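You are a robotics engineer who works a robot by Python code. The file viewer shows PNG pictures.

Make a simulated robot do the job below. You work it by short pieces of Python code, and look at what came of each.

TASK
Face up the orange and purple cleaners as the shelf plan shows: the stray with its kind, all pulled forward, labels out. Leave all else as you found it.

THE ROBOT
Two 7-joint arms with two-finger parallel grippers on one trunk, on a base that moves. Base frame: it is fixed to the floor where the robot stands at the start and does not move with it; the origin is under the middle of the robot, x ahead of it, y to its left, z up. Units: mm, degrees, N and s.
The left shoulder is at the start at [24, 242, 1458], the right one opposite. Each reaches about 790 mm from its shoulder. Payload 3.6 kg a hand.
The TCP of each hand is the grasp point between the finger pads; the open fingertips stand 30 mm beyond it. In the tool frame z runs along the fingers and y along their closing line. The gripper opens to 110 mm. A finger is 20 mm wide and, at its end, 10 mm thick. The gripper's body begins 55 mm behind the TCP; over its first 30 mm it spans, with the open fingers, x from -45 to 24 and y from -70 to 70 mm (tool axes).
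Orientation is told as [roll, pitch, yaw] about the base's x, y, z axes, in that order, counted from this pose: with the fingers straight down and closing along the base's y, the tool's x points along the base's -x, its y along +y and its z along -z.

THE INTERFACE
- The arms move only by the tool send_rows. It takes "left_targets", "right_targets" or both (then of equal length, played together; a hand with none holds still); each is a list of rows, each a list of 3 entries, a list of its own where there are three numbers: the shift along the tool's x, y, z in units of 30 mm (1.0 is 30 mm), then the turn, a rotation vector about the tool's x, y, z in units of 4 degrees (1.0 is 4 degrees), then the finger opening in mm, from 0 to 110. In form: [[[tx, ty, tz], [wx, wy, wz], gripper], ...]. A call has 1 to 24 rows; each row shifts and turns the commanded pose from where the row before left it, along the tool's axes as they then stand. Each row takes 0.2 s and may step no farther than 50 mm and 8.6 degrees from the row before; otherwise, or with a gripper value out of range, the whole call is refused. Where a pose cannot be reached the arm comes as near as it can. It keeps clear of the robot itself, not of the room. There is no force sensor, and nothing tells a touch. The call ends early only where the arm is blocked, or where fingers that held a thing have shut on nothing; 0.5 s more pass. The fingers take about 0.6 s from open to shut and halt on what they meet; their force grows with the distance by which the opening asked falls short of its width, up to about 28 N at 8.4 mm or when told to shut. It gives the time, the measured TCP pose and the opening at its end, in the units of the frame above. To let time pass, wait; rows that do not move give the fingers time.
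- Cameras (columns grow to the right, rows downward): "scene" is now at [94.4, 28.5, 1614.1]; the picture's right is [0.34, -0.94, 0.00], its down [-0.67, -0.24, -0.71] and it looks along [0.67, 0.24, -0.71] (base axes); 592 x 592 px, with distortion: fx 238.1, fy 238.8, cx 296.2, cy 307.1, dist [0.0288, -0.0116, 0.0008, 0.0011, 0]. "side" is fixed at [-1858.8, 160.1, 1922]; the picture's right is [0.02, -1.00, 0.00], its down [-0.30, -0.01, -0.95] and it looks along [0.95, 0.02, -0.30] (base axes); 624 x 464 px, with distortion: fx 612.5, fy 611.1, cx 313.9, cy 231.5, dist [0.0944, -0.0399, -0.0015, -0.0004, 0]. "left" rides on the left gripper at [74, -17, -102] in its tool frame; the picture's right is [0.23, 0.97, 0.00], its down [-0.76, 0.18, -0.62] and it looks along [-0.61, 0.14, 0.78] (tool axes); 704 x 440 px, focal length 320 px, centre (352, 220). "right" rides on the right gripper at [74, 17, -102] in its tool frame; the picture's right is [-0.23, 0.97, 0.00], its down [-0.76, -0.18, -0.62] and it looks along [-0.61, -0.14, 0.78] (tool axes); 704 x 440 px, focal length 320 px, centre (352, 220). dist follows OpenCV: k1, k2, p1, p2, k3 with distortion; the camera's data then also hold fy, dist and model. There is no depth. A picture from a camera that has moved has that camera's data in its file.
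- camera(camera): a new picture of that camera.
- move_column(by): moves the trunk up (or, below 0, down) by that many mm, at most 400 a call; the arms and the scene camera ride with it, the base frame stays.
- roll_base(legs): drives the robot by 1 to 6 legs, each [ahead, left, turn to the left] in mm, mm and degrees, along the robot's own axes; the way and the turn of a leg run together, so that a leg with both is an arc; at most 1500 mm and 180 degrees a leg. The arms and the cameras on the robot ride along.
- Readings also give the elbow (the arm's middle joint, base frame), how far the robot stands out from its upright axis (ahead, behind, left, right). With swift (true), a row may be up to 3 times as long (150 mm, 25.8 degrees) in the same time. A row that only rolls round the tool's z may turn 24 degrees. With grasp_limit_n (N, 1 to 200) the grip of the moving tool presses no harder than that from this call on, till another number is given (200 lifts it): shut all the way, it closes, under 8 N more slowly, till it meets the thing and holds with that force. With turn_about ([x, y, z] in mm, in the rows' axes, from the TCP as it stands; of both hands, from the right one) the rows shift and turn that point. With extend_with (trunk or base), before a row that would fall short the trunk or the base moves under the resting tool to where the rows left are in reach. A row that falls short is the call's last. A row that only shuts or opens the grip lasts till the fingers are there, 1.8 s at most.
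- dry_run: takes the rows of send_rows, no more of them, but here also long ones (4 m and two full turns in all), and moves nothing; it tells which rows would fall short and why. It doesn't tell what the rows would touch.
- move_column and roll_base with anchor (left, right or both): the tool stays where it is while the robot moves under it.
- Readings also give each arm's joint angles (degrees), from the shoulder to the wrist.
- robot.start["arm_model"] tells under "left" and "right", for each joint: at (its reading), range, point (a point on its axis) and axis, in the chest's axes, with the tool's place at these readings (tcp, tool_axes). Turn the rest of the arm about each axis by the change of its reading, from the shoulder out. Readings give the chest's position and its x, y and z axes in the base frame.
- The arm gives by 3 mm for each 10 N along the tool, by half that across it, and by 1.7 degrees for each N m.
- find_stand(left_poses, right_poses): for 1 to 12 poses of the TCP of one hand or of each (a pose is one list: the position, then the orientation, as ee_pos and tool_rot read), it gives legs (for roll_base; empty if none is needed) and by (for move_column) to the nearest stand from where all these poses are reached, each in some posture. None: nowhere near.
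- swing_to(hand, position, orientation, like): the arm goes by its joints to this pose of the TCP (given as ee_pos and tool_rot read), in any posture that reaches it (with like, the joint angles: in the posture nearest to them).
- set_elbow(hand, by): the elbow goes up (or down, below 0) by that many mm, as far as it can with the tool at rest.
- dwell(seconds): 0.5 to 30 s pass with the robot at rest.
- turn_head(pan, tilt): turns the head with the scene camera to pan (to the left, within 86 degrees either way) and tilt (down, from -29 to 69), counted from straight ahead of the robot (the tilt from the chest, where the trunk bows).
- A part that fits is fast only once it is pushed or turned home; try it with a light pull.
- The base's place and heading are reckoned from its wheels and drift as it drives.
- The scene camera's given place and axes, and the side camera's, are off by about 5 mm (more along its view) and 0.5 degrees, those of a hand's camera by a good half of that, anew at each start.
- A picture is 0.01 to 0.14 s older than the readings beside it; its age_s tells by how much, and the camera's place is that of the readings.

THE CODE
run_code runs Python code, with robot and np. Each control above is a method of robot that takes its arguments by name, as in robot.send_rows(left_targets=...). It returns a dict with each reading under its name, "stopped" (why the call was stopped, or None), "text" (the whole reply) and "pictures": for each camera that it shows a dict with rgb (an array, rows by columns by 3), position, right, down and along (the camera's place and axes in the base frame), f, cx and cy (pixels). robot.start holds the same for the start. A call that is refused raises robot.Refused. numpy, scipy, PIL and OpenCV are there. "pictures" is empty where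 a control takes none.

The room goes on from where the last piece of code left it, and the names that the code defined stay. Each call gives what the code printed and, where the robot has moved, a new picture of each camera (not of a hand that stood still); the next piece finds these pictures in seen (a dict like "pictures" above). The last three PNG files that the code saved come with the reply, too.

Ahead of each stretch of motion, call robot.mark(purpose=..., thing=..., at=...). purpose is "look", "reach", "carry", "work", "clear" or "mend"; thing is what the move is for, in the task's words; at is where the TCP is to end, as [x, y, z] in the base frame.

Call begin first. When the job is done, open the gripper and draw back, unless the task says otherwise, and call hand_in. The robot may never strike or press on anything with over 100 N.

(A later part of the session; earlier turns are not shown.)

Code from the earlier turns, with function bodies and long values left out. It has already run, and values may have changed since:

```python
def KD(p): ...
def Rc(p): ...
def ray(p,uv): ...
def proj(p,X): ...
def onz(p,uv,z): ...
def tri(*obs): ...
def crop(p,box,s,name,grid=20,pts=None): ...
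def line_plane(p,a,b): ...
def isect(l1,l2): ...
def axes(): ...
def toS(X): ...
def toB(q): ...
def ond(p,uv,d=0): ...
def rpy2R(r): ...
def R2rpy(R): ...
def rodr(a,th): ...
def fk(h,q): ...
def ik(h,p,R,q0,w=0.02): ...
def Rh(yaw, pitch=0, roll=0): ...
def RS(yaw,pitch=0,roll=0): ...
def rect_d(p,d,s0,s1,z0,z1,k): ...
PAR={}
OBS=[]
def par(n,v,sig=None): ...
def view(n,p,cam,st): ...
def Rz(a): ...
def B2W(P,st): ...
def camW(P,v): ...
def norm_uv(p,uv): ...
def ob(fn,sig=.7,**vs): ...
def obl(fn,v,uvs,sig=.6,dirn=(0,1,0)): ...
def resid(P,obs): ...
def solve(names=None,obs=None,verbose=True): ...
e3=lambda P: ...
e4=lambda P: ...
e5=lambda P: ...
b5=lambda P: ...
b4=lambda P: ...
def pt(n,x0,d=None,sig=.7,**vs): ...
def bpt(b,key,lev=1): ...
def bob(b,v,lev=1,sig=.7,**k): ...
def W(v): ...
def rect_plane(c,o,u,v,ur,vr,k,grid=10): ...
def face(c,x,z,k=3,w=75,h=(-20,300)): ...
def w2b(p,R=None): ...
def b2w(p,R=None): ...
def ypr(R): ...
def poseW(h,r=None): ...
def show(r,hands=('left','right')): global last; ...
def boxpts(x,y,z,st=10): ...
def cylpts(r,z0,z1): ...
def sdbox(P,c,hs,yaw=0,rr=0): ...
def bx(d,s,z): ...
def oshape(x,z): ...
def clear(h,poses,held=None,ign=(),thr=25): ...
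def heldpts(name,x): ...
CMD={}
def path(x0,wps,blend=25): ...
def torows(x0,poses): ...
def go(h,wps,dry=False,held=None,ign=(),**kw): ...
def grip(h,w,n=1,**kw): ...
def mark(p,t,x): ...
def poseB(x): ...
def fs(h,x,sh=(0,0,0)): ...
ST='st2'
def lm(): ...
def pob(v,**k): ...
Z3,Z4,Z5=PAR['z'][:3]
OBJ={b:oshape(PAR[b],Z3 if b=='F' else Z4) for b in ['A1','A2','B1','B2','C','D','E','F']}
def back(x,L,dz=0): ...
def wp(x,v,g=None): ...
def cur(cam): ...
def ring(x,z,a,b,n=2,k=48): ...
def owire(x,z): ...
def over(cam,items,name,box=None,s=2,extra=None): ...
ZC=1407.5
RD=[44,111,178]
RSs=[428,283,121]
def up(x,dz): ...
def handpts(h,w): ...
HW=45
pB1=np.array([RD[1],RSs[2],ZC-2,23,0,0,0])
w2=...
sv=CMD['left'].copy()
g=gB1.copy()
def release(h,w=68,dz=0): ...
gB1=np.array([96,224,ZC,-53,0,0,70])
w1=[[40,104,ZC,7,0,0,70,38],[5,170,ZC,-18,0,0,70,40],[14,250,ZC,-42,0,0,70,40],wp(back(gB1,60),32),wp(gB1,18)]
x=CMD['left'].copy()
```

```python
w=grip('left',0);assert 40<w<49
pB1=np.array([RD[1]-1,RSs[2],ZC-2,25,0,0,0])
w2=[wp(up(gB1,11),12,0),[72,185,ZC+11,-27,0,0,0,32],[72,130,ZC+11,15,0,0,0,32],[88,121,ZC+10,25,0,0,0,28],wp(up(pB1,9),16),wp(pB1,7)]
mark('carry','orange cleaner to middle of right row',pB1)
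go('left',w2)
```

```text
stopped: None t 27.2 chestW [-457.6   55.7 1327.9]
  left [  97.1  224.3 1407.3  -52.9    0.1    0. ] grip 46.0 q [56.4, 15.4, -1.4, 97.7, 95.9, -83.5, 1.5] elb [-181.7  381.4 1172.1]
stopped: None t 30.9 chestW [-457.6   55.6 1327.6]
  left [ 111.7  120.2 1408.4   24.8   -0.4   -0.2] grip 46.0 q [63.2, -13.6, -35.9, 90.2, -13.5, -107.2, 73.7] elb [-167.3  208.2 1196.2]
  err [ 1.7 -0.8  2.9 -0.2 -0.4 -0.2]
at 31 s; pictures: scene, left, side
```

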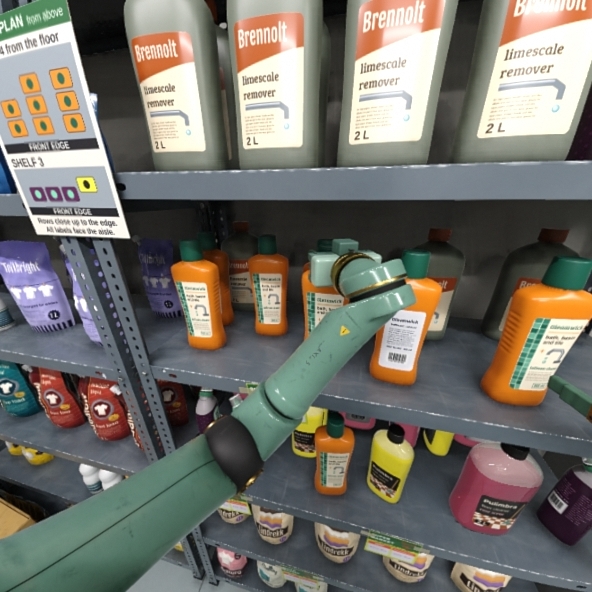

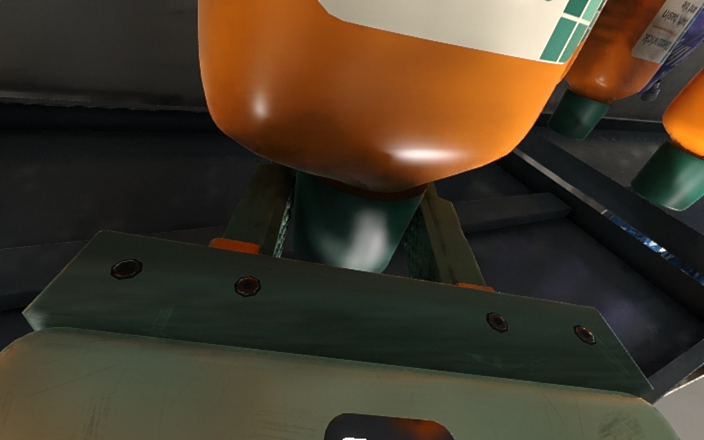

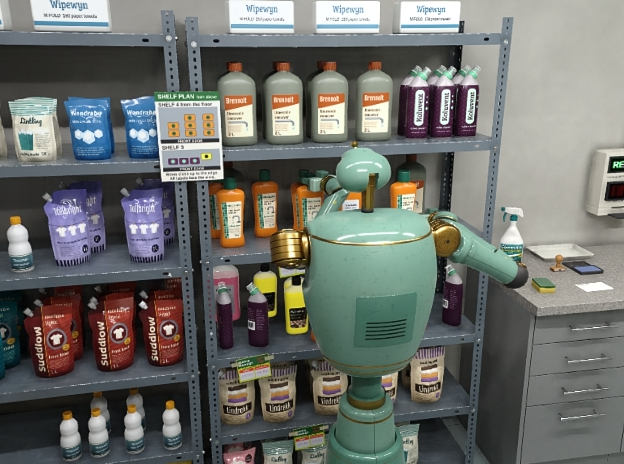

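```python
over('scene',[owire([RD[1],RSs[2],0],Z4),owire(PAR['B2'],Z4)],'a.png',(220,210,420,400),5)
OBJ['B1']=oshape([112,121,0],Z4)
gB2=np.array([214,282.5,ZC,5,0,0,70])
w1=[wp(back(pB1,75),32,70),[25,170,ZC,16,0,0,70,40],[28,262,ZC,5,0,0,70,40],wp(back(gB2,150),36),wp(back(gB2,40),36),wp(gB2,18)]
x=CMD['left'].copy();x[6]=70;clear('left',path(x,w1))
```

```text
clearance {('fing', 'B1'): (10.7, 0), ('fing', 'C'): (18.3, 0), ('body', 'D'): (8.1, 0), ('fing', 'B2'): (12.0, 14), ('body', 'B2'): (24.0, 14)}
at 31 s; pictures: a.png
```

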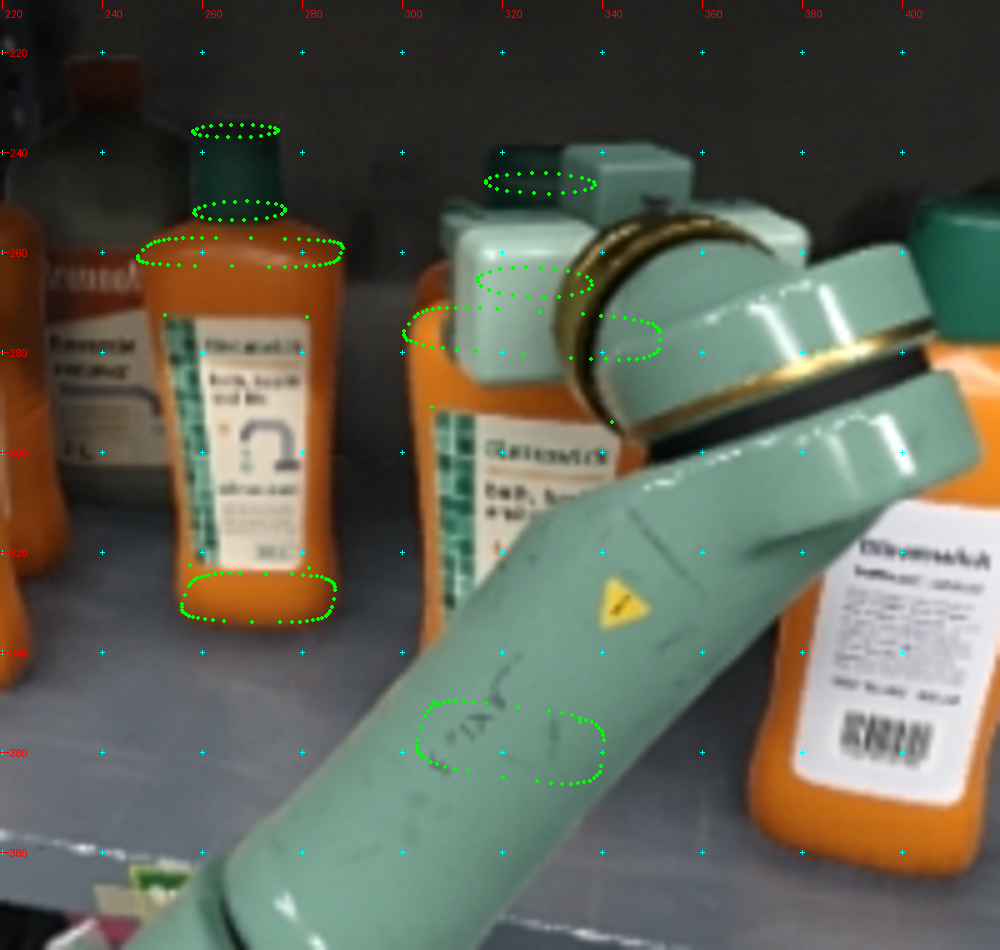

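```python
view('sc3',seen['scene'],'scene',ST);n0=len(OBS)
bob('B2','sc3',cap=(266.5,235),TL=(252,273),TR=(281.3,273.3),BR=(279.9,323.7),BL=(258.8,322.5))
solve(['B2'],verbose=False);print(PAR['B2'])
gB2=np.array([PAR['B2'][0]-1,PAR['B2'][1],ZC,5,0,0,70])
w1=[wp(back(pB1,75,2),30,70),[25,170,ZC,16,0,0,70,40],[28,262,ZC,5,0,0,70,40],wp(back(gB2,150),36),wp(back(gB2,40),36),wp(gB2,18)]
mark('clear','orange cleaner, middle of right row',w1[0])
release('left',70)
mark('reach','orange cleaner, rear of middle row',gB2)
go('left',w1)
```

```text
[213.7 282.    8.7]
stopped: None t 31.4 chestW [-457.6   55.3 1327.4]
  left [ 111.2  120.  1405.9   25.2    0.1   -0. ] grip 69.7 q [63.1, -14.1, -35.8, 89.7, -13.8, -107.8, 73.9] elb [-169.6  205.6 1197.1]
stopped: None t 34.9 chestW [-458.2   55.4 1328.6]
  left [ 213.9  283.3 1406.7    5.1    0.     0.2] grip 69.7 q [64.8, 13.7, -23.3, 87.7, 14.7, -68.9, 47.8] elb [-160.6  365.1 1205.4]
  err [ 1.2  1.3 -0.8  0.1  0.   0.2]
at 35 s; pictures: scene, left, side
```

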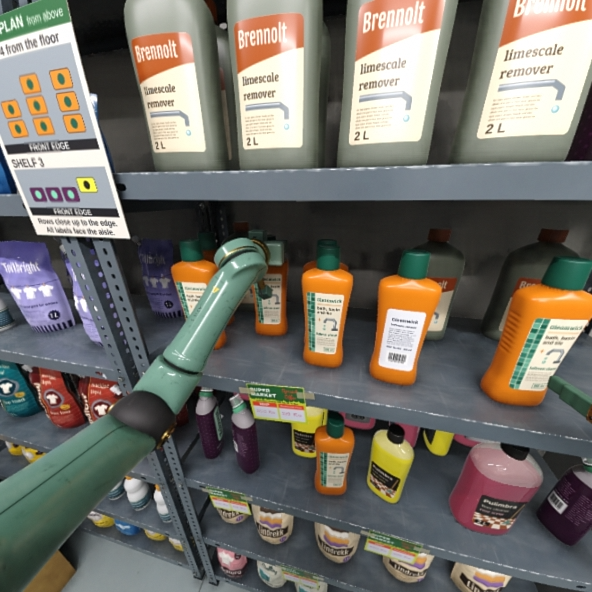

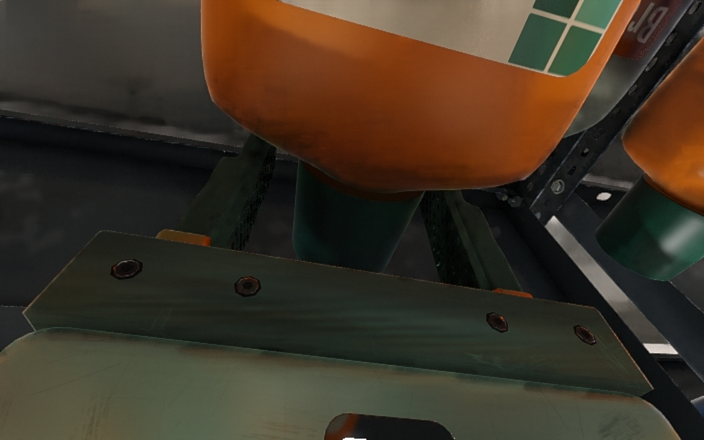

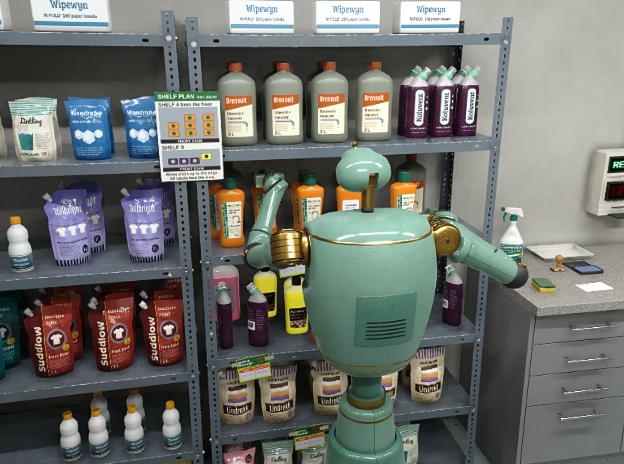

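```python
w=grip('left',0);assert 40<w<49
pB2=np.array([RD[2]-1.5,RSs[1]-.5,ZC-2.5,-3.3,0,0,0])
mark('carry','orange cleaner, rear of middle row',pB2)
go('left',[wp(up(CMD['left'],9),10),wp(up(pB2,11),16),wp(pB2,7)])
OBJ['B2']=oshape([178,283,0],Z4)
gA1=np.array([PAR['A1'][0]-1,PAR['A1'][1]-.5,ZC,20,0,0,70])
w1=[wp(back(pB2,85,2),32,70),[35,310,ZC,8,0,0,70,40],[22,378,ZC,19,0,0,70,36],wp(back(gA1,62),30),wp(gA1,18)]
x=CMD['left'].copy();x[6]=70;clear('left',path(x,w1))
pA1=np.array([RD[1]-1.5,RSs[1],ZC-2.5,20-4.7,0,0,0])
w2=[wp(up(gA1,9),10,0),[88,395,ZC+10,20,0,0,0,26],[86,295,ZC+10,16,0,0,0,32],[92,283,ZC+9,15.3,0,0,0,20],wp(up(pA1,9),15),wp(pA1,7)]
g=gA1.copy();g[6]=0;clear('left',path(g,w2),heldpts('A1',g),('A1',))
go('left',w1+w2,dry=True,ign=list(OBJ))
```

```text
stopped: None t 35.9 chestW [-458.1   55.5 1328.6]
  left [ 214.2  283.4 1406.9    5.2    0.     0.2] grip 45.8 q [64.8, 13.6, -23.2, 87.6, 14.7, -68.9, 47.9] elb [-159.2  364.4 1207. ]
stopped: None t 37.5 chestW [-456.1   56.6 1326.5]
  left [ 178.7  281.6 1407.6   -3.6   -0.1    0.2] grip 45.8 q [60.9, 19.9, -21.8, 98.6, 28.4, -70.3, 43.8] elb [-173.3  397.9 1191.5]
  err [ 2.2 -0.9  2.6 -0.3 -0.1  0.2]
  clearance {('fing', 'B2'): (10.5, 0), ('body', 'A1'): (18.0, 0), ('fing', 'A1'): (11.9, 11), ('body', 'plan'): (14.5, 10)}
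  clearance {('body', 'plan'): (6.1, 1), ('held', 's4'): (-1.3, 9), ('held', 'B2'): (6.4, 8), ('fing', 'B2'): (12.5, 9)}
  clearance {('body', 'plan'): (5.4, 12)}
  rows 21 every row is in reach
at 38 s; pictures: scene, left, side
```

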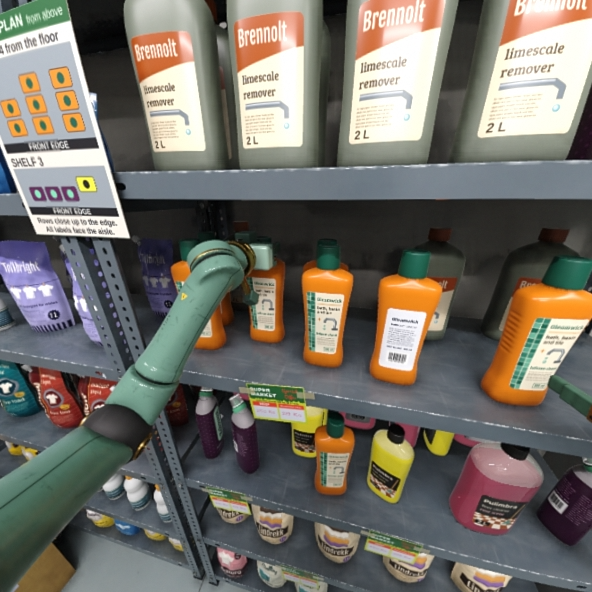

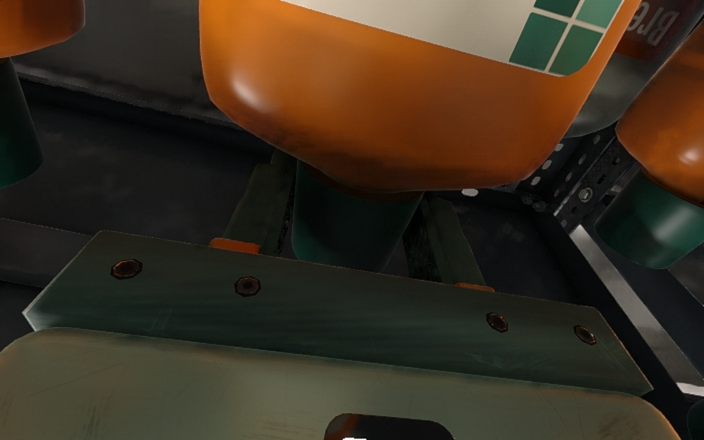

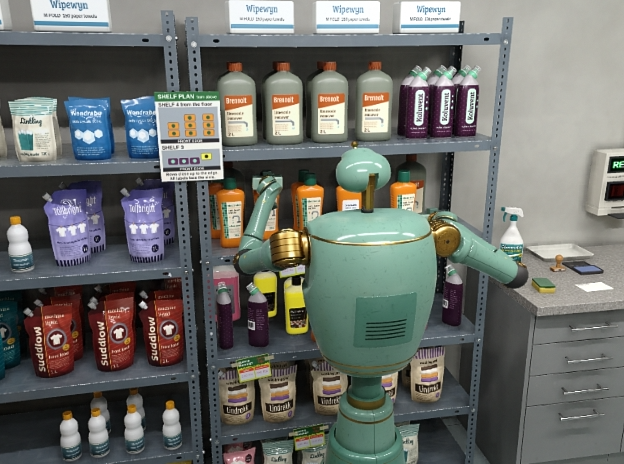

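```python
ZC=1406
gA1=np.array([PAR['A1'][0]-1,PAR['A1'][1]-.5,ZC,29,0,0,70])
w1=[wp(back(pB2,85,2),32,70),[35,305,ZC,10,0,0,70,40],[28,372,ZC,27,0,0,70,36],wp(back(gA1,62),30),wp(gA1,18)]
x=CMD['left'].copy();x[6]=70;clear('left',path(x,w1))
pA1=np.array([RD[1]-1.5,RSs[1],ZC-2.5,29-4.7,0,0,0])
w2=[wp(up(gA1,8),10,0),[88,395,ZC+9,28,0,0,0,26],[86,295,ZC+9,25,0,0,0,32],[92,283,ZC+8,24.3,0,0,0,20],wp(up(pA1,9),15),wp(pA1,7)]
g=gA1.copy();g[6]=0;clear('left',path(g,w2),heldpts('A1',g),('A1',))
mark('clear','orange cleaner, rear of middle row',w1[0])
release('left',70)
mark('reach','orange cleaner, front left',gA1)
go('left',w1)
```

```text
clearance {('fing', 'B2'): (10.5, 0), ('body', 'A1'): (14.4, 12), ('fing', 'A1'): (11.2, 12), ('body', 'plan'): (18.7, 11)}
  clearance {('body', 'plan'): (15.5, 0), ('held', 's4'): (-1.3, 9), ('fing', 'B2'): (9.4, 8), ('held', 'B2'): (6.4, 8)}
stopped: None t 38.2 chestW [-456.2   56.5 1326.5]
  left [ 177.2  282.2 1405.4   -3.5   -0.1    0.2] grip 69.8 q [60.8, 20.0, -21.8, 98.6, 28.3, -70.2, 43.8] elb [-177.9  397.5 1190.8]
stopped: None t 41.3 chestW [-456.5   56.5 1326.9]
  left [ 110.3  422.8 1407.1   29.2   -0.     0.1] grip 69.8 q [55.6, 26.5, -16.8, 109.4, 13.4, -95.9, 62.0] elb [-201.2  434.6 1178.5]
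  err [ 0.2 -1.2  1.1  0.2 -0.   0.1]
at 41 s; pictures: scene, left, side
```

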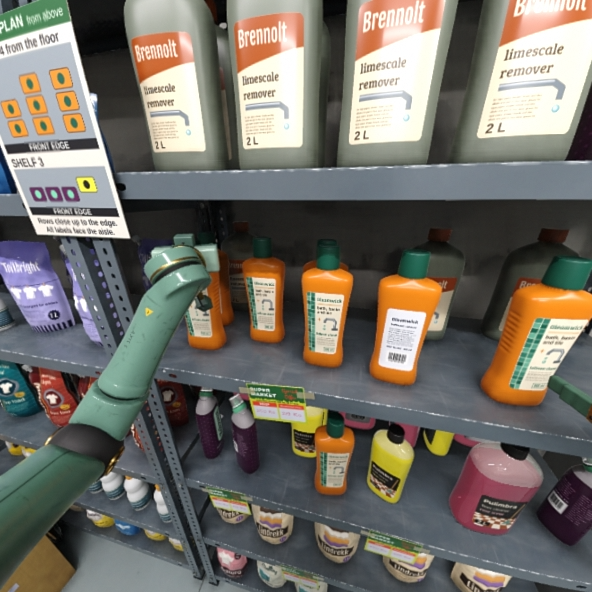

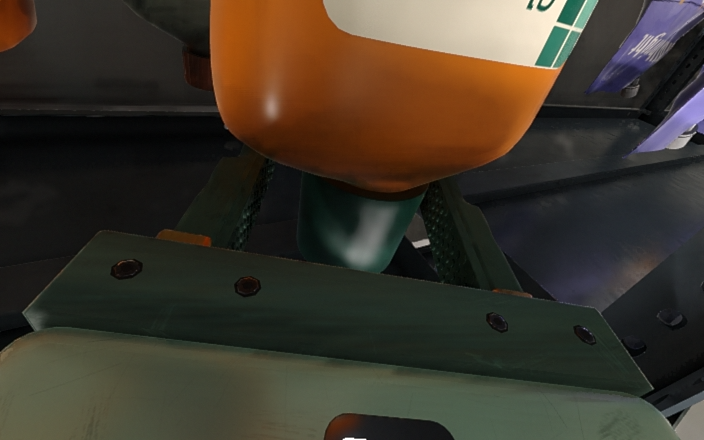

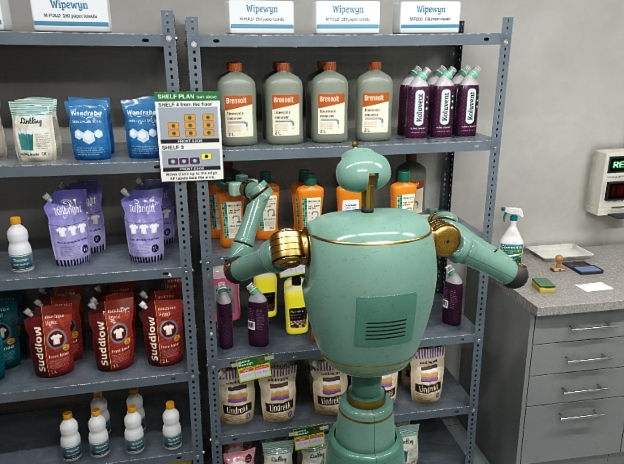

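```python
w=grip('left',0);assert 40<w<49
pA1=np.array([RD[1]-3,RSs[1]-1,ZC-2,29-4.7,0,0,0])
w2=[wp(up(gA1,8),10,0),[88,395,ZC+9,28,0,0,0,26],[86,295,ZC+9,25,0,0,0,32],[92,282,ZC+8,24.3,0,0,0,20],wp(up(pA1,9),15),wp(pA1,7)]
mark('carry','orange cleaner to second place of middle row',pA1)
go('left',w2)
OBJ['A1']=oshape([111,283,0],Z4)
over('scene',[owire([RD[1],RSs[1],0],Z4),owire(PAR['A2'],Z4),owire([RD[1],RSs[2],0],Z4)],'a.png',(160,210,370,400),5)
over('left',[owire(PAR['A2'],Z4)],'b.png',(350,0,704,300),2)
```

```text
stopped: None t 43.1 chestW [-456.1   57.  1326.8]
  left [ 110.9  422.9 1406.9   29.2    0.     0.2] grip 46.0 q [55.6, 26.3, -16.8, 109.3, 13.3, -95.9, 62.0] elb [-200.5  433.4 1174.7]
stopped: None t 45.4 chestW [-456.5   56.8 1326.9]
  left [ 108.2  282.1 1405.7   24.5    0.     0.2] grip 46.0 q [59.3, 10.3, -27.9, 108.7, 5.6, -105.9, 67.4] elb [-170.7  345.5 1175.8]
  err [0.2 0.1 1.7 0.2 0.  0.2]
at 45 s; pictures: scene, left, side, a.png, b.png
```

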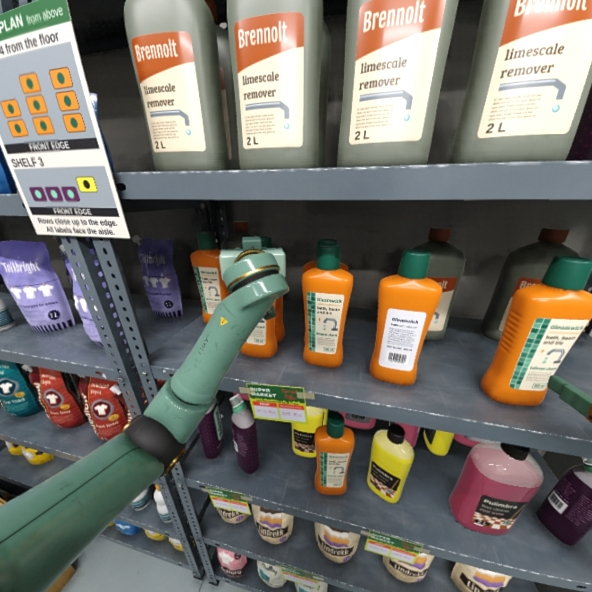

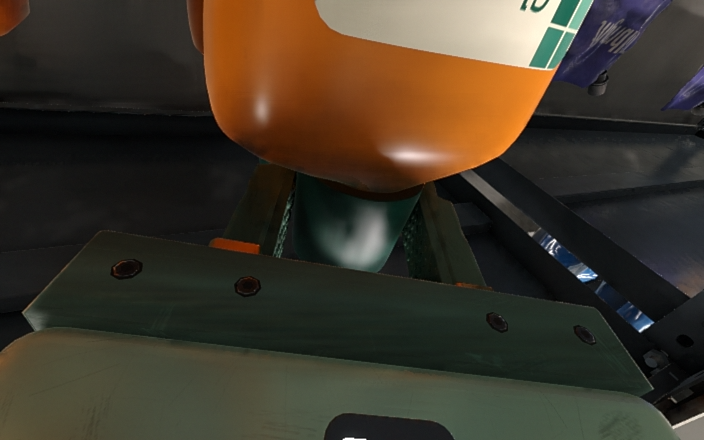

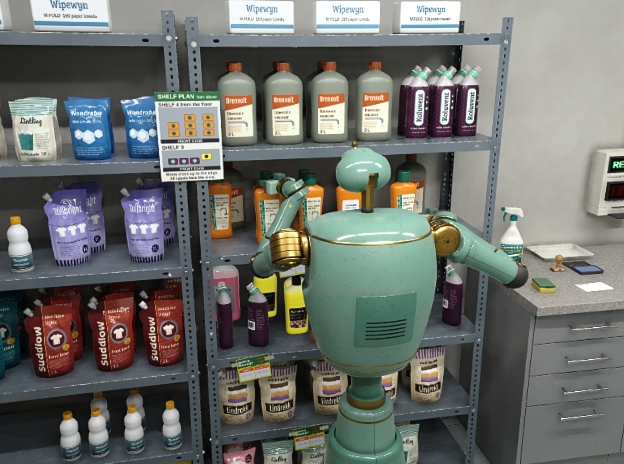

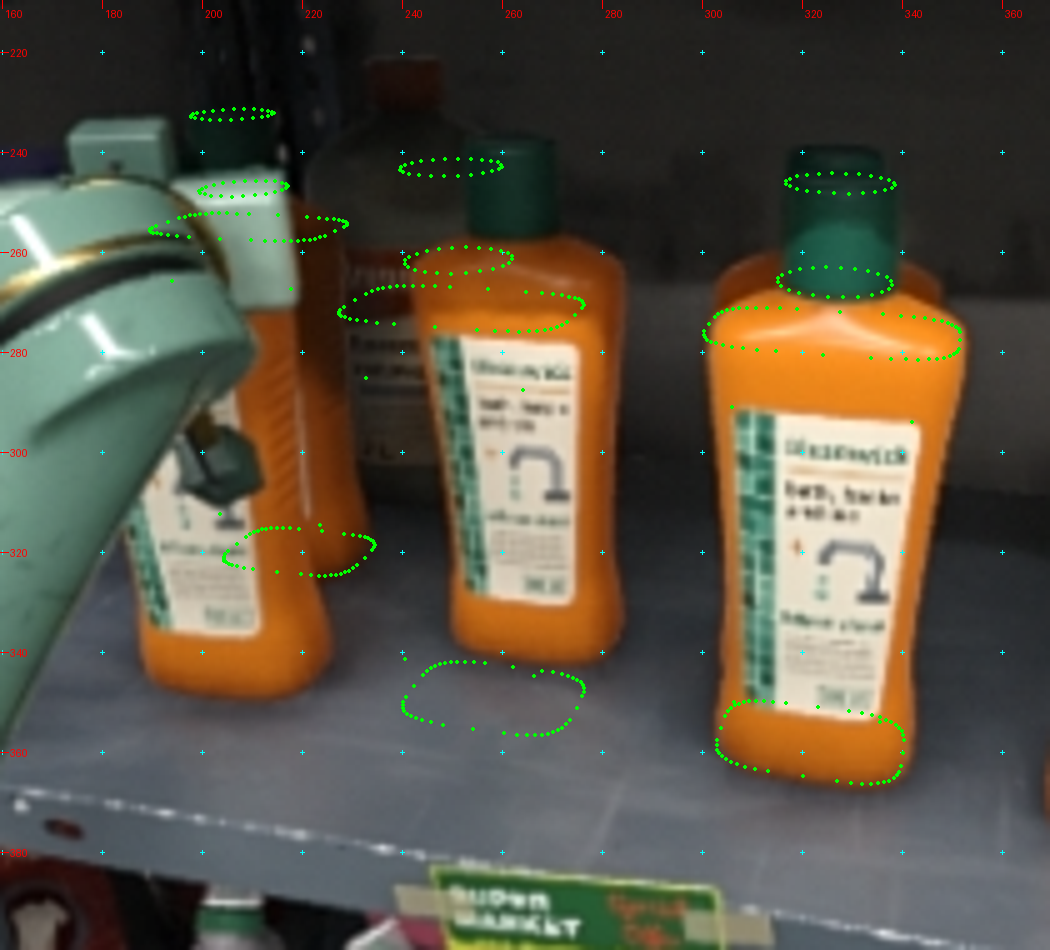

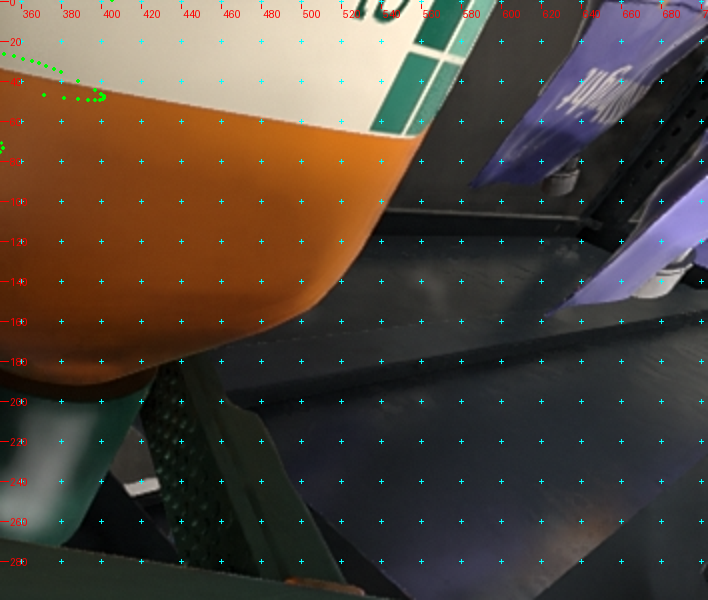

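```python
over('scene',[owire([RD[1],RSs[1],0],Z4),owire(PAR['A2'],Z4)],'a.png',(160,210,320,400),5)
over('side',[owire([RD[1],RSs[1],0],Z4),owire(PAR['A2'],Z4)],'b.png',(190,160,290,260),8)
RSs[0]=427
gA2=np.array([PAR['A2'][0],PAR['A2'][1],ZC,24,0,0,70])
w1=[wp(back(pA1,72,2),30,70),[30,300,ZC,24,0,0,70,36],[36,368,ZC,24,0,0,70,36],wp(back(gA2,170),36),wp(back(gA2,90),30)]
x=CMD['left'].copy();x[6]=70;clear('left',path(x,w1+[wp(gA2,20)]))
pA2=np.array([RD[1]-1.5,RSs[0],ZC-2,23.6,0,0,0])
w2=[wp(up(gA2,7),10,0),[150,432,ZC+7,24,0,0,0,28],wp(up(pA2,7),18),wp(pA2,7)]
g=gA2.copy();g[6]=0;clear('left',path(g,w2),heldpts('A2',g),('A2',))
go('left',w1+[wp(gA2,20)]+w2,dry=True,ign=list(OBJ))
```

```text
clearance {('fing', 'A1'): (9.5, 0), ('fing', 'B2'): (18.7, 0), ('body', 'plan'): (24.6, 9), ('body', 'A1'): (6.2, 12), ('cam', 'A1'): (17.7, 10), ('body', 'B2'): (19.0, 14), ('fing', 'A2'): (11.2, 15), ('body', 'A2'): (13.6, 15)}
  clearance {('body', 'A1'): (11.6, 8), ('body', 'B2'): (21.4, 0), ('held', 's4'): (-0.8, 8), ('cam', 'A1'): (21.5, 2), ('body', 'plan'): (10.9, 6)}
  clearance {('body', 'plan'): (10.7, 20)}
  rows 23 every row is in reach
at 45 s; pictures: scene, side, a.png, b.png
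```

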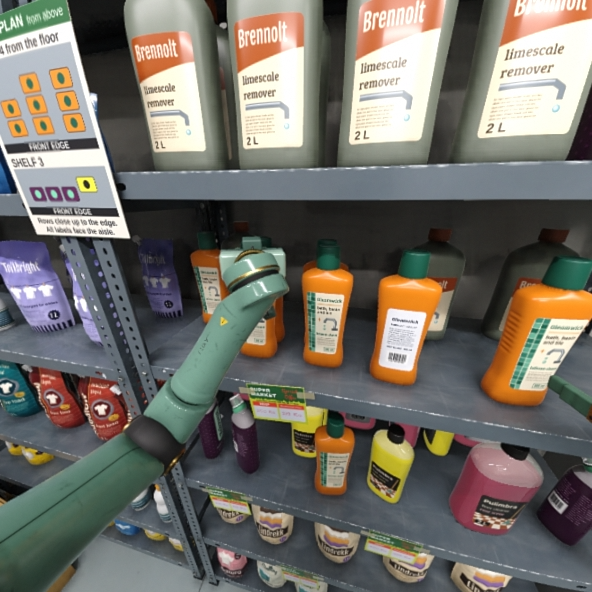

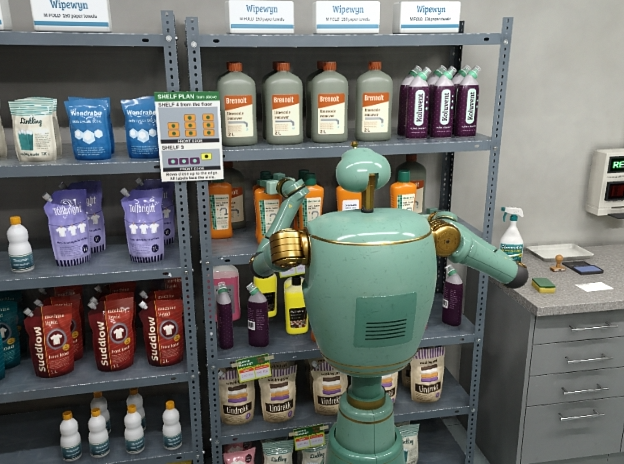

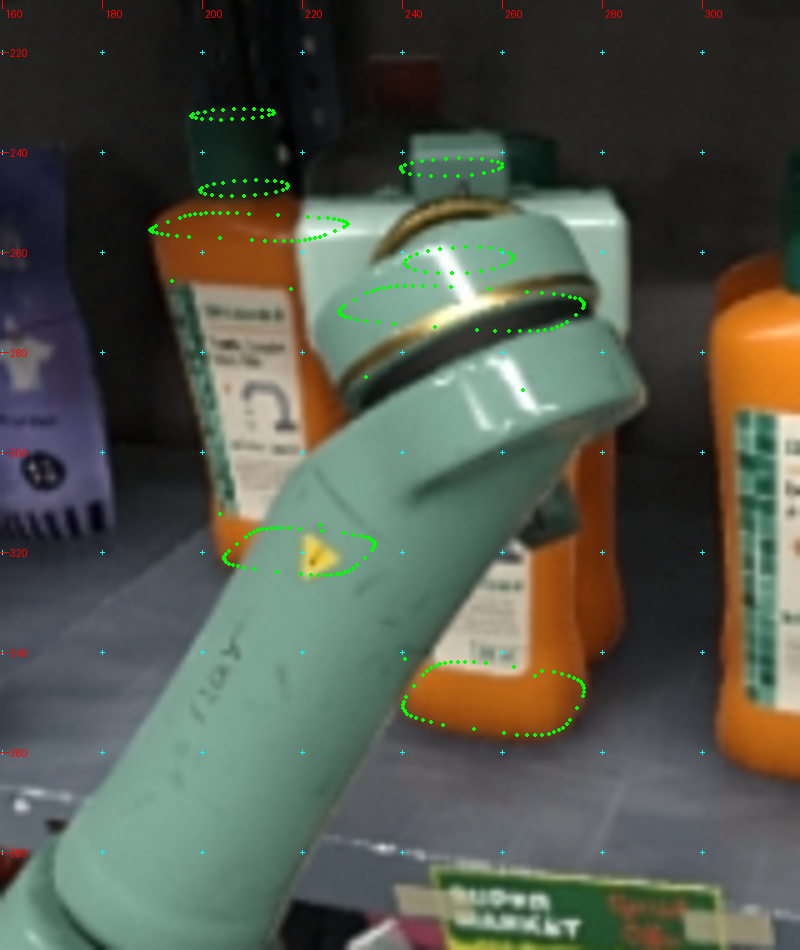

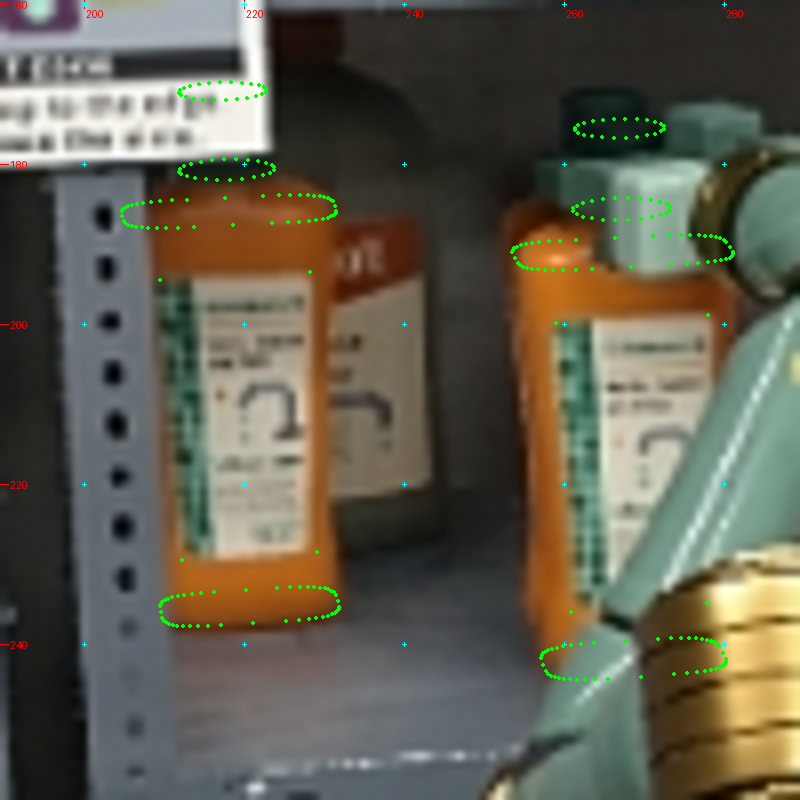

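```python
gA2=np.array([PAR['A2'][0]-1,PAR['A2'][1],ZC+1,23,0,0,70])
w1=[wp(back(pA1,72,2),30,70),[30,305,ZC,23,0,0,70,36],[36,384,ZC+1,21,0,0,70,36],[110,416,ZC+2,21,0,0,70,36],wp(back(gA2,50),32),wp(gA2,18)]
x=CMD['left'].copy();x[6]=70;clear('left',path(x,w1))
mark('clear','orange cleaner, second of middle row',w1[0])
release('left',70)
mark('reach','orange cleaner, rear left',gA2)
go('left',w1)
```

```text
clearance {('fing', 'A1'): (9.6, 0), ('fing', 'B2'): (19.4, 0), ('body', 'plan'): (15.0, 8), ('body', 'A1'): (7.4, 10), ('fing', 'A2'): (11.6, 13), ('body', 'B2'): (21.7, 12), ('cam', 'A1'): (21.5, 11), ('body', 'A2'): (15.3, 14)}
stopped: None t 47.1 chestW [-456.6   56.4 1326.8]
  left [ 109.1  282.2 1403.9   24.5    0.1    0.2] grip 69.8 q [59.0, 10.4, -27.9, 108.8, 5.5, -105.7, 67.4] elb [-168.9  343.3 1172.8]
stopped: None t 50.6 chestW [-456.5   56.6 1326.8]
  left [ 231.3  461.5 1405.9   23.1    0.3   -0.1] grip 69.8 q [69.0, 26.1, -22.1, 74.6, 9.0, -63.1, 52.8] elb [-171.3  428.  1238.9]
  err [-1.3  0.9 -1.1  0.1  0.3 -0.1]
at 51 s; pictures: scene, left, side
```

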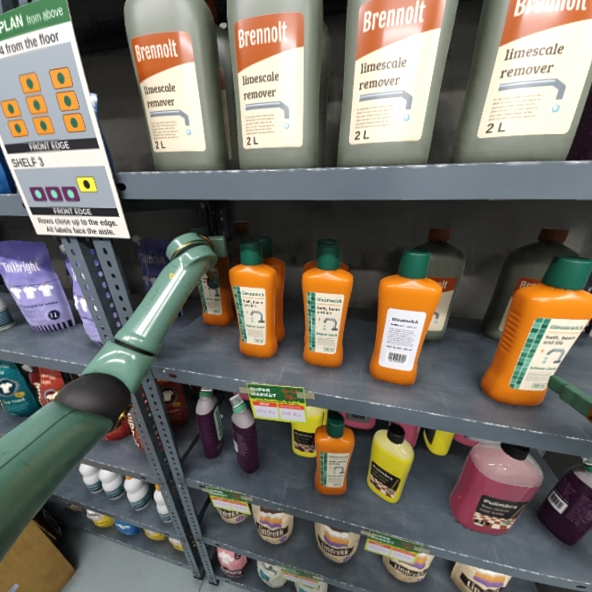

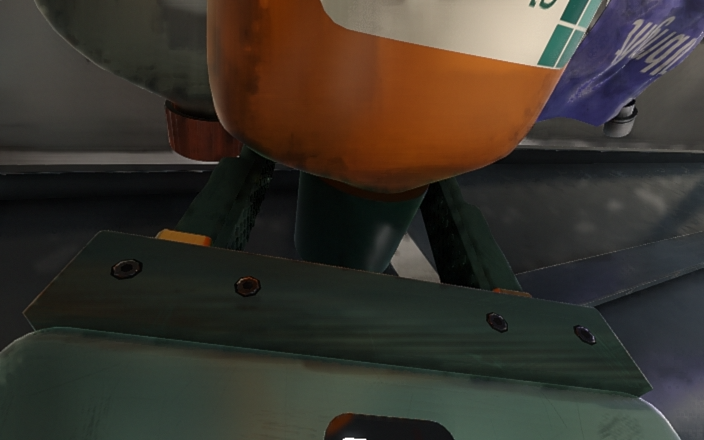

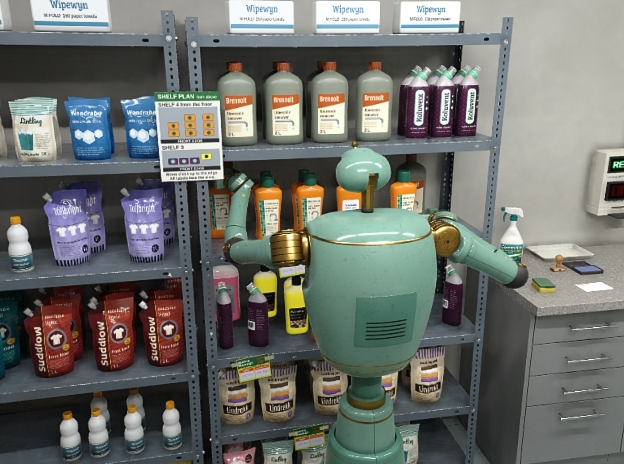

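```python
w=grip('left',0);assert 40<w<49
pA2=np.array([RD[1]-1,RSs[0],ZC-2,24,0,0,0])
w2=[wp(up(gA2,6),10,0),[150,434,ZC+6,23.5,0,0,0,28],wp(up(pA2,7),18),wp(pA2,7)]
mark('carry','orange cleaner to second place of left row',pA2)
go('left',w2)
OBJ['A2']=oshape([111,427,0],Z4)
# stray
OBJ['y1']=[([175,168,Z3+125],[30,48,125],0,18)];OBJ['y2']=[([115,-78,Z3+125],[30,48,125],-30,18)]
OBJ['p2']=[([95,335,Z3+140],[42,42,140],0,42)];OBJ['p1']=[([115,470,Z3+140],[42,42,140],0,42)]
ZF=ZC-Z4+Z3
gF=np.array([PAR['F'][0],PAR['F'][1],ZF,16,0,0,70])
w1=[wp(back(pA2,72,2),30,70),[0,360,ZC-5,22,0,0,70,40],[-45,220,1290,16,0,0,70,47],[-70,90,1130,16,0,0,70,47],[-62,38,ZF+20,16,0,0,70,47],wp(back(gF,100),35)]
x=CMD['left'].copy();x[6]=70;clear('left',path(x,w1+[wp(gF,20)]))
pF=np.array([RD[0],RSs[0],ZC-2,16-9.3,0,0,0])
w2=[wp(up(gF,12),12,0),[-20,60,ZF+14,16,0,0,0,32],[-75,60,ZF+40,14,0,0,0,35],[-75,150,1250,10,0,0,0,45],[-60,300,ZC+14,7,0,0,0,45],[-10,400,ZC+12,7,0,0,0,35],[20,427,ZC+7,7,0,0,0,25],wp(up(pF,8),15),wp(pF,7)]
g=gF.copy();g[6]=0;clear('left',path(g,w2),heldpts('F',g),('F',))
go('left',w1+[wp(gF,20)]+w2,dry=True,ign=list(OBJ))
```

```text
stopped: None t 51.6 chestW [-458.5   55.3 1326.6]
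  left [ 233.7  462.  1407.6   23.4    0.1   -0.3] grip 46.0 q [69.0, 25.9, -22.0, 74.3, 8.7, -62.9, 52.8] elb [-171.3  428.  1238.9]
stopped: None t 53.5 chestW [-458.2   54.8 1326.2]
  left [ 110.1  426.5 1408.1   23.9   -0.3   -0.4] grip 46.0 q [53.7, 27.2, -12.8, 110.8, 17.6, -90.5, 56.8] elb [-208.2  435.9 1172.7]
  err [ 0.1 -0.5  4.1 -0.1 -0.3 -0.4]
  clearance {('fing', 'A2'): (9.6, 0), ('body', 'plan'): (16.8, 1), ('body', 'A1'): (14.3, 0), ('fing', 's4'): (23.7, 11), ('fing', 'F'): (11.2, 22), ('body', 'F'): (21.9, 22)}
  clearance {('held', 's3'): (6.1, 0), ('held', 'tag'): (23.0, 16), ('held', 's4'): (-0.8, 24), ('fing', 'plan'): (20.7, 20), ('held', 'plan'): (16.7, 20), ('fing', 'A2'): (12.9, 24), ('body', 'plan'): (14.0, 24), ('held', 'A2'): (6.0, 24)}
  clearance {('body', 'plan'): (14.0, 46), ('fing', 's4'): (24.3, 11), ('fing', 'plan'): (20.8, 42)}
  rows 47 left hand would fall short: row 16, 17, 18, 19, 20, 21 (row 16: the arm would meet the robot's body; short by 47.0 mm and 1.0 degrees; another posture of the arm reaches the last pose; with extend_with the robot looks for a place from which the rows are in reach)
at 53 s; pictures: scene, left, side
```

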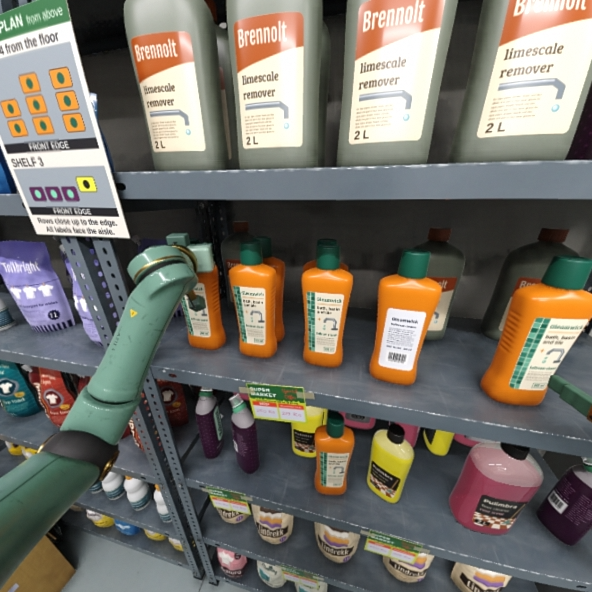

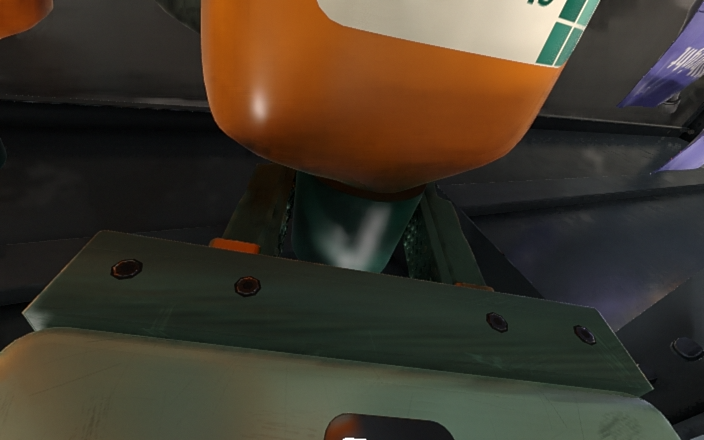

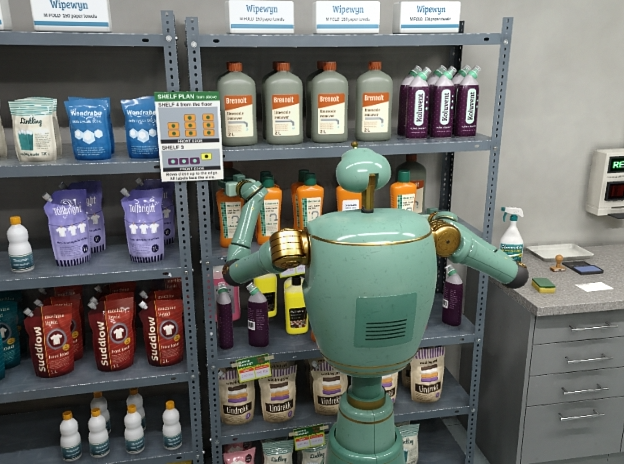

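```python
gF=back([PAR['F'][0],PAR['F'][1],ZF,12,0,0,70],4)
w1=[wp(back(pA2,72,2),30,70),[0,370,ZC-5,20,0,0,70,40],[-45,290,1290,5,0,0,70,47],[-70,190,1130,-8,0,0,70,47],[-55,105,ZF+20,-8,0,0,70,47],[0,80,ZF,0,0,0,70,35]]
x=CMD['left'].copy();x[6]=70;clear('left',path(x,w1+[wp(gF,20)]))
pF=back([RD[0],RSs[0],ZC-2,12-9.3,0,0,0],4)
w2=[wp(up(gF,12),12,0),[-10,72,ZF+14,4,0,0,0,32],[-72,90,ZF+35,-5,0,0,0,35],[-75,170,1250,-3,0,0,0,45],[-60,300,ZC+16,0,0,0,0,45],[-15,400,ZC+12,2.7,0,0,0,35],[16,427,ZC+7,2.7,0,0,0,25],wp(up(pF,8),15),wp(pF,7)]
g=gF.copy();g[6]=0;clear('left',path(g,w2),heldpts('F',g),('F',))
go('left',w1+[wp(gF,20)]+w2,dry=True,ign=list(OBJ))
```

```text
clearance {('fing', 'A2'): (9.6, 0), ('body', 'plan'): (16.8, 1), ('body', 'A1'): (14.4, 0), ('fing', 'tag'): (22.3, 13), ('fing', 'F'): (7.0, 18)}
  clearance {('held', 's3'): (5.9, 0), ('held', 'tag'): (19.9, 16), ('held', 's4'): (-0.8, 24), ('fing', 'plan'): (21.0, 20), ('held', 'plan'): (15.5, 20), ('body', 'plan'): (11.9, 24), ('held', 'A2'): (6.0, 24), ('fing', 'A2'): (17.1, 24), ('body', 'postL'): (22.8, 24)}
  clearance {('body', 'plan'): (11.9, 44), ('fing', 'tag'): (20.9, 13), ('fing', 'plan'): (20.9, 40), ('body', 'postL'): (22.8, 44)}
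  rows 45 left hand would fall short: row 3, 4, 5, 6, 7, 16, 17, 18, 19, 20, 21, 22 (row 3: joint 4 at its end (1 is at the shoulder); short by 19.0 mm and 2.0 degrees; another posture of the arm reaches the last pose; with extend_with the robot looks for a place from which the rows are in reach)
at 53 s; pictures: scene, side
```

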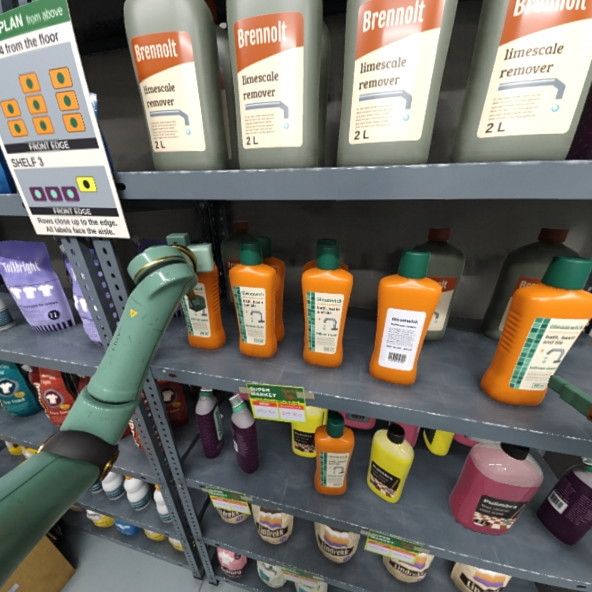

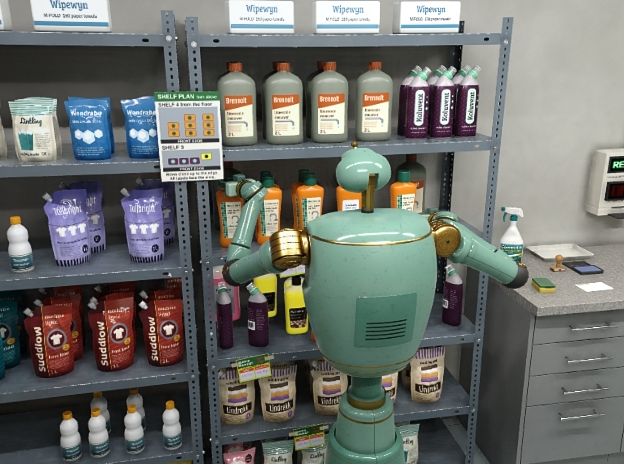

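```python
w1=[wp(back(pA2,72,2),30,70),[10,330,ZC-10,10,0,0,70,42],[-15,200,1320,-20,0,0,70,47],[-75,120,1200,-42,0,0,70,47],[-75,105,1070,-28,0,0,70,47],[-45,85,ZF+8,-10,0,0,70,42],[10,74,ZF,2,0,0,70,32]]
x=CMD['left'].copy();x[6]=70;clear('left',path(x,w1+[wp(gF,20)]))
w2=[wp(up(gF,12),12,0),[-10,72,ZF+14,2,0,0,0,32],[-75,70,ZF+40,-20,0,0,0,35],[-85,60,1200,-42,0,0,0,42],[-85,70,ZC+5,-45,0,0,0,42],[-50,130,ZC+32,-36,0,0,0,38],[-2,260,ZC+30,-12,0,0,0,38],[5,380,ZC+12,2.7,0,0,0,35],[16,427,ZC+7,2.7,0,0,0,25],wp(up(pF,8),15),wp(pF,7)]
g=gF.copy();g[6]=0;clear('left',path(g,w2),heldpts('F',g),('F',))
go('left',w1+[wp(gF,20)]+w2,dry=True,ign=list(OBJ))
```

```text
clearance {('fing', 'A2'): (9.6, 0), ('body', 'plan'): (16.8, 1), ('body', 'A1'): (14.5, 0), ('fing', 'A1'): (22.0, 3), ('fing', 's4'): (23.8, 12), ('fing', 'tag'): (17.8, 15), ('fing', 'F'): (9.3, 20)}
  clearance {('held', 's3'): (6.0, 0), ('held', 'tag'): (9.1, 23), ('held', 's4'): (-0.8, 30), ('fing', 'plan'): (21.3, 26), ('held', 'plan'): (17.3, 27), ('body', 'plan'): (11.9, 30), ('held', 'A2'): (6.0, 30), ('fing', 'A2'): (17.1, 30), ('body', 'postL'): (22.8, 30)}
  clearance {('body', 'plan'): (11.9, 52), ('fing', 's4'): (23.7, 12), ('fing', 'tag'): (17.2, 15), ('fing', 'plan'): (21.3, 48), ('body', 'postL'): (22.8, 52)}
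  rows 53 every row is in reach
at 53 s; pictures: scene, side
```

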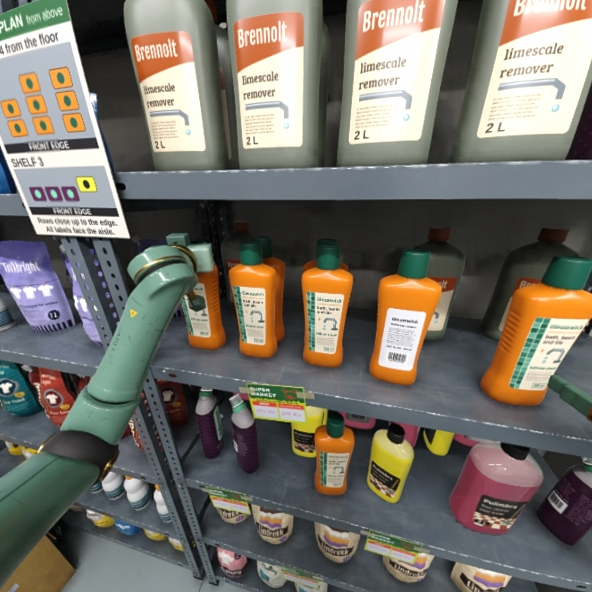

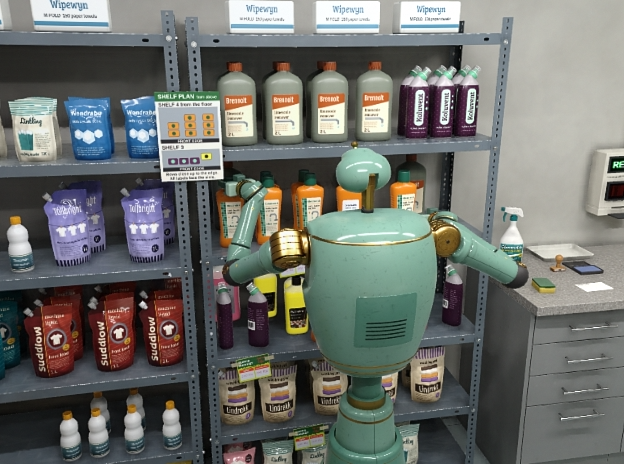

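```python
w1=[wp(back(pA2,72,2),30,70),[10,330,ZC-10,10,0,0,70,42],[-15,200,1320,-20,0,0,70,47],[-80,115,1200,-42,0,0,70,47],[-82,100,1070,-28,0,0,70,47],[-48,82,ZF+8,-10,0,0,70,42],[0,72,ZF,3,0,0,70,32]]
mark('clear','orange cleaner, second of left row',w1[0])
release('left',70)
mark('reach','stray orange cleaner',gF)
go('left',w1)
```

```text
stopped: None t 54.2 chestW [-457.2   56.2 1326.4]
  left [ 111.   427.7 1405.4   23.9   -0.     0. ] grip 70.2 q [53.7, 27.2, -12.9, 110.7, 17.8, -90.8, 56.5] elb [-208.9  438.2 1170.2]
stopped: None t 59.5 chestW [-457.5   56.1 1328.3]
  left [  1.6  70.7 982.9   3.   -0.   -0. ] grip 70.2 q [7.6, -2.9, -45.1, 83.3, -75.3, -55.4, 106.6] elb [-396.6  261.9 1018. ]
  err [ 1.6 -1.3  0.  -0.  -0.  -0. ]
at 60 s; pictures: scene, left, side
```

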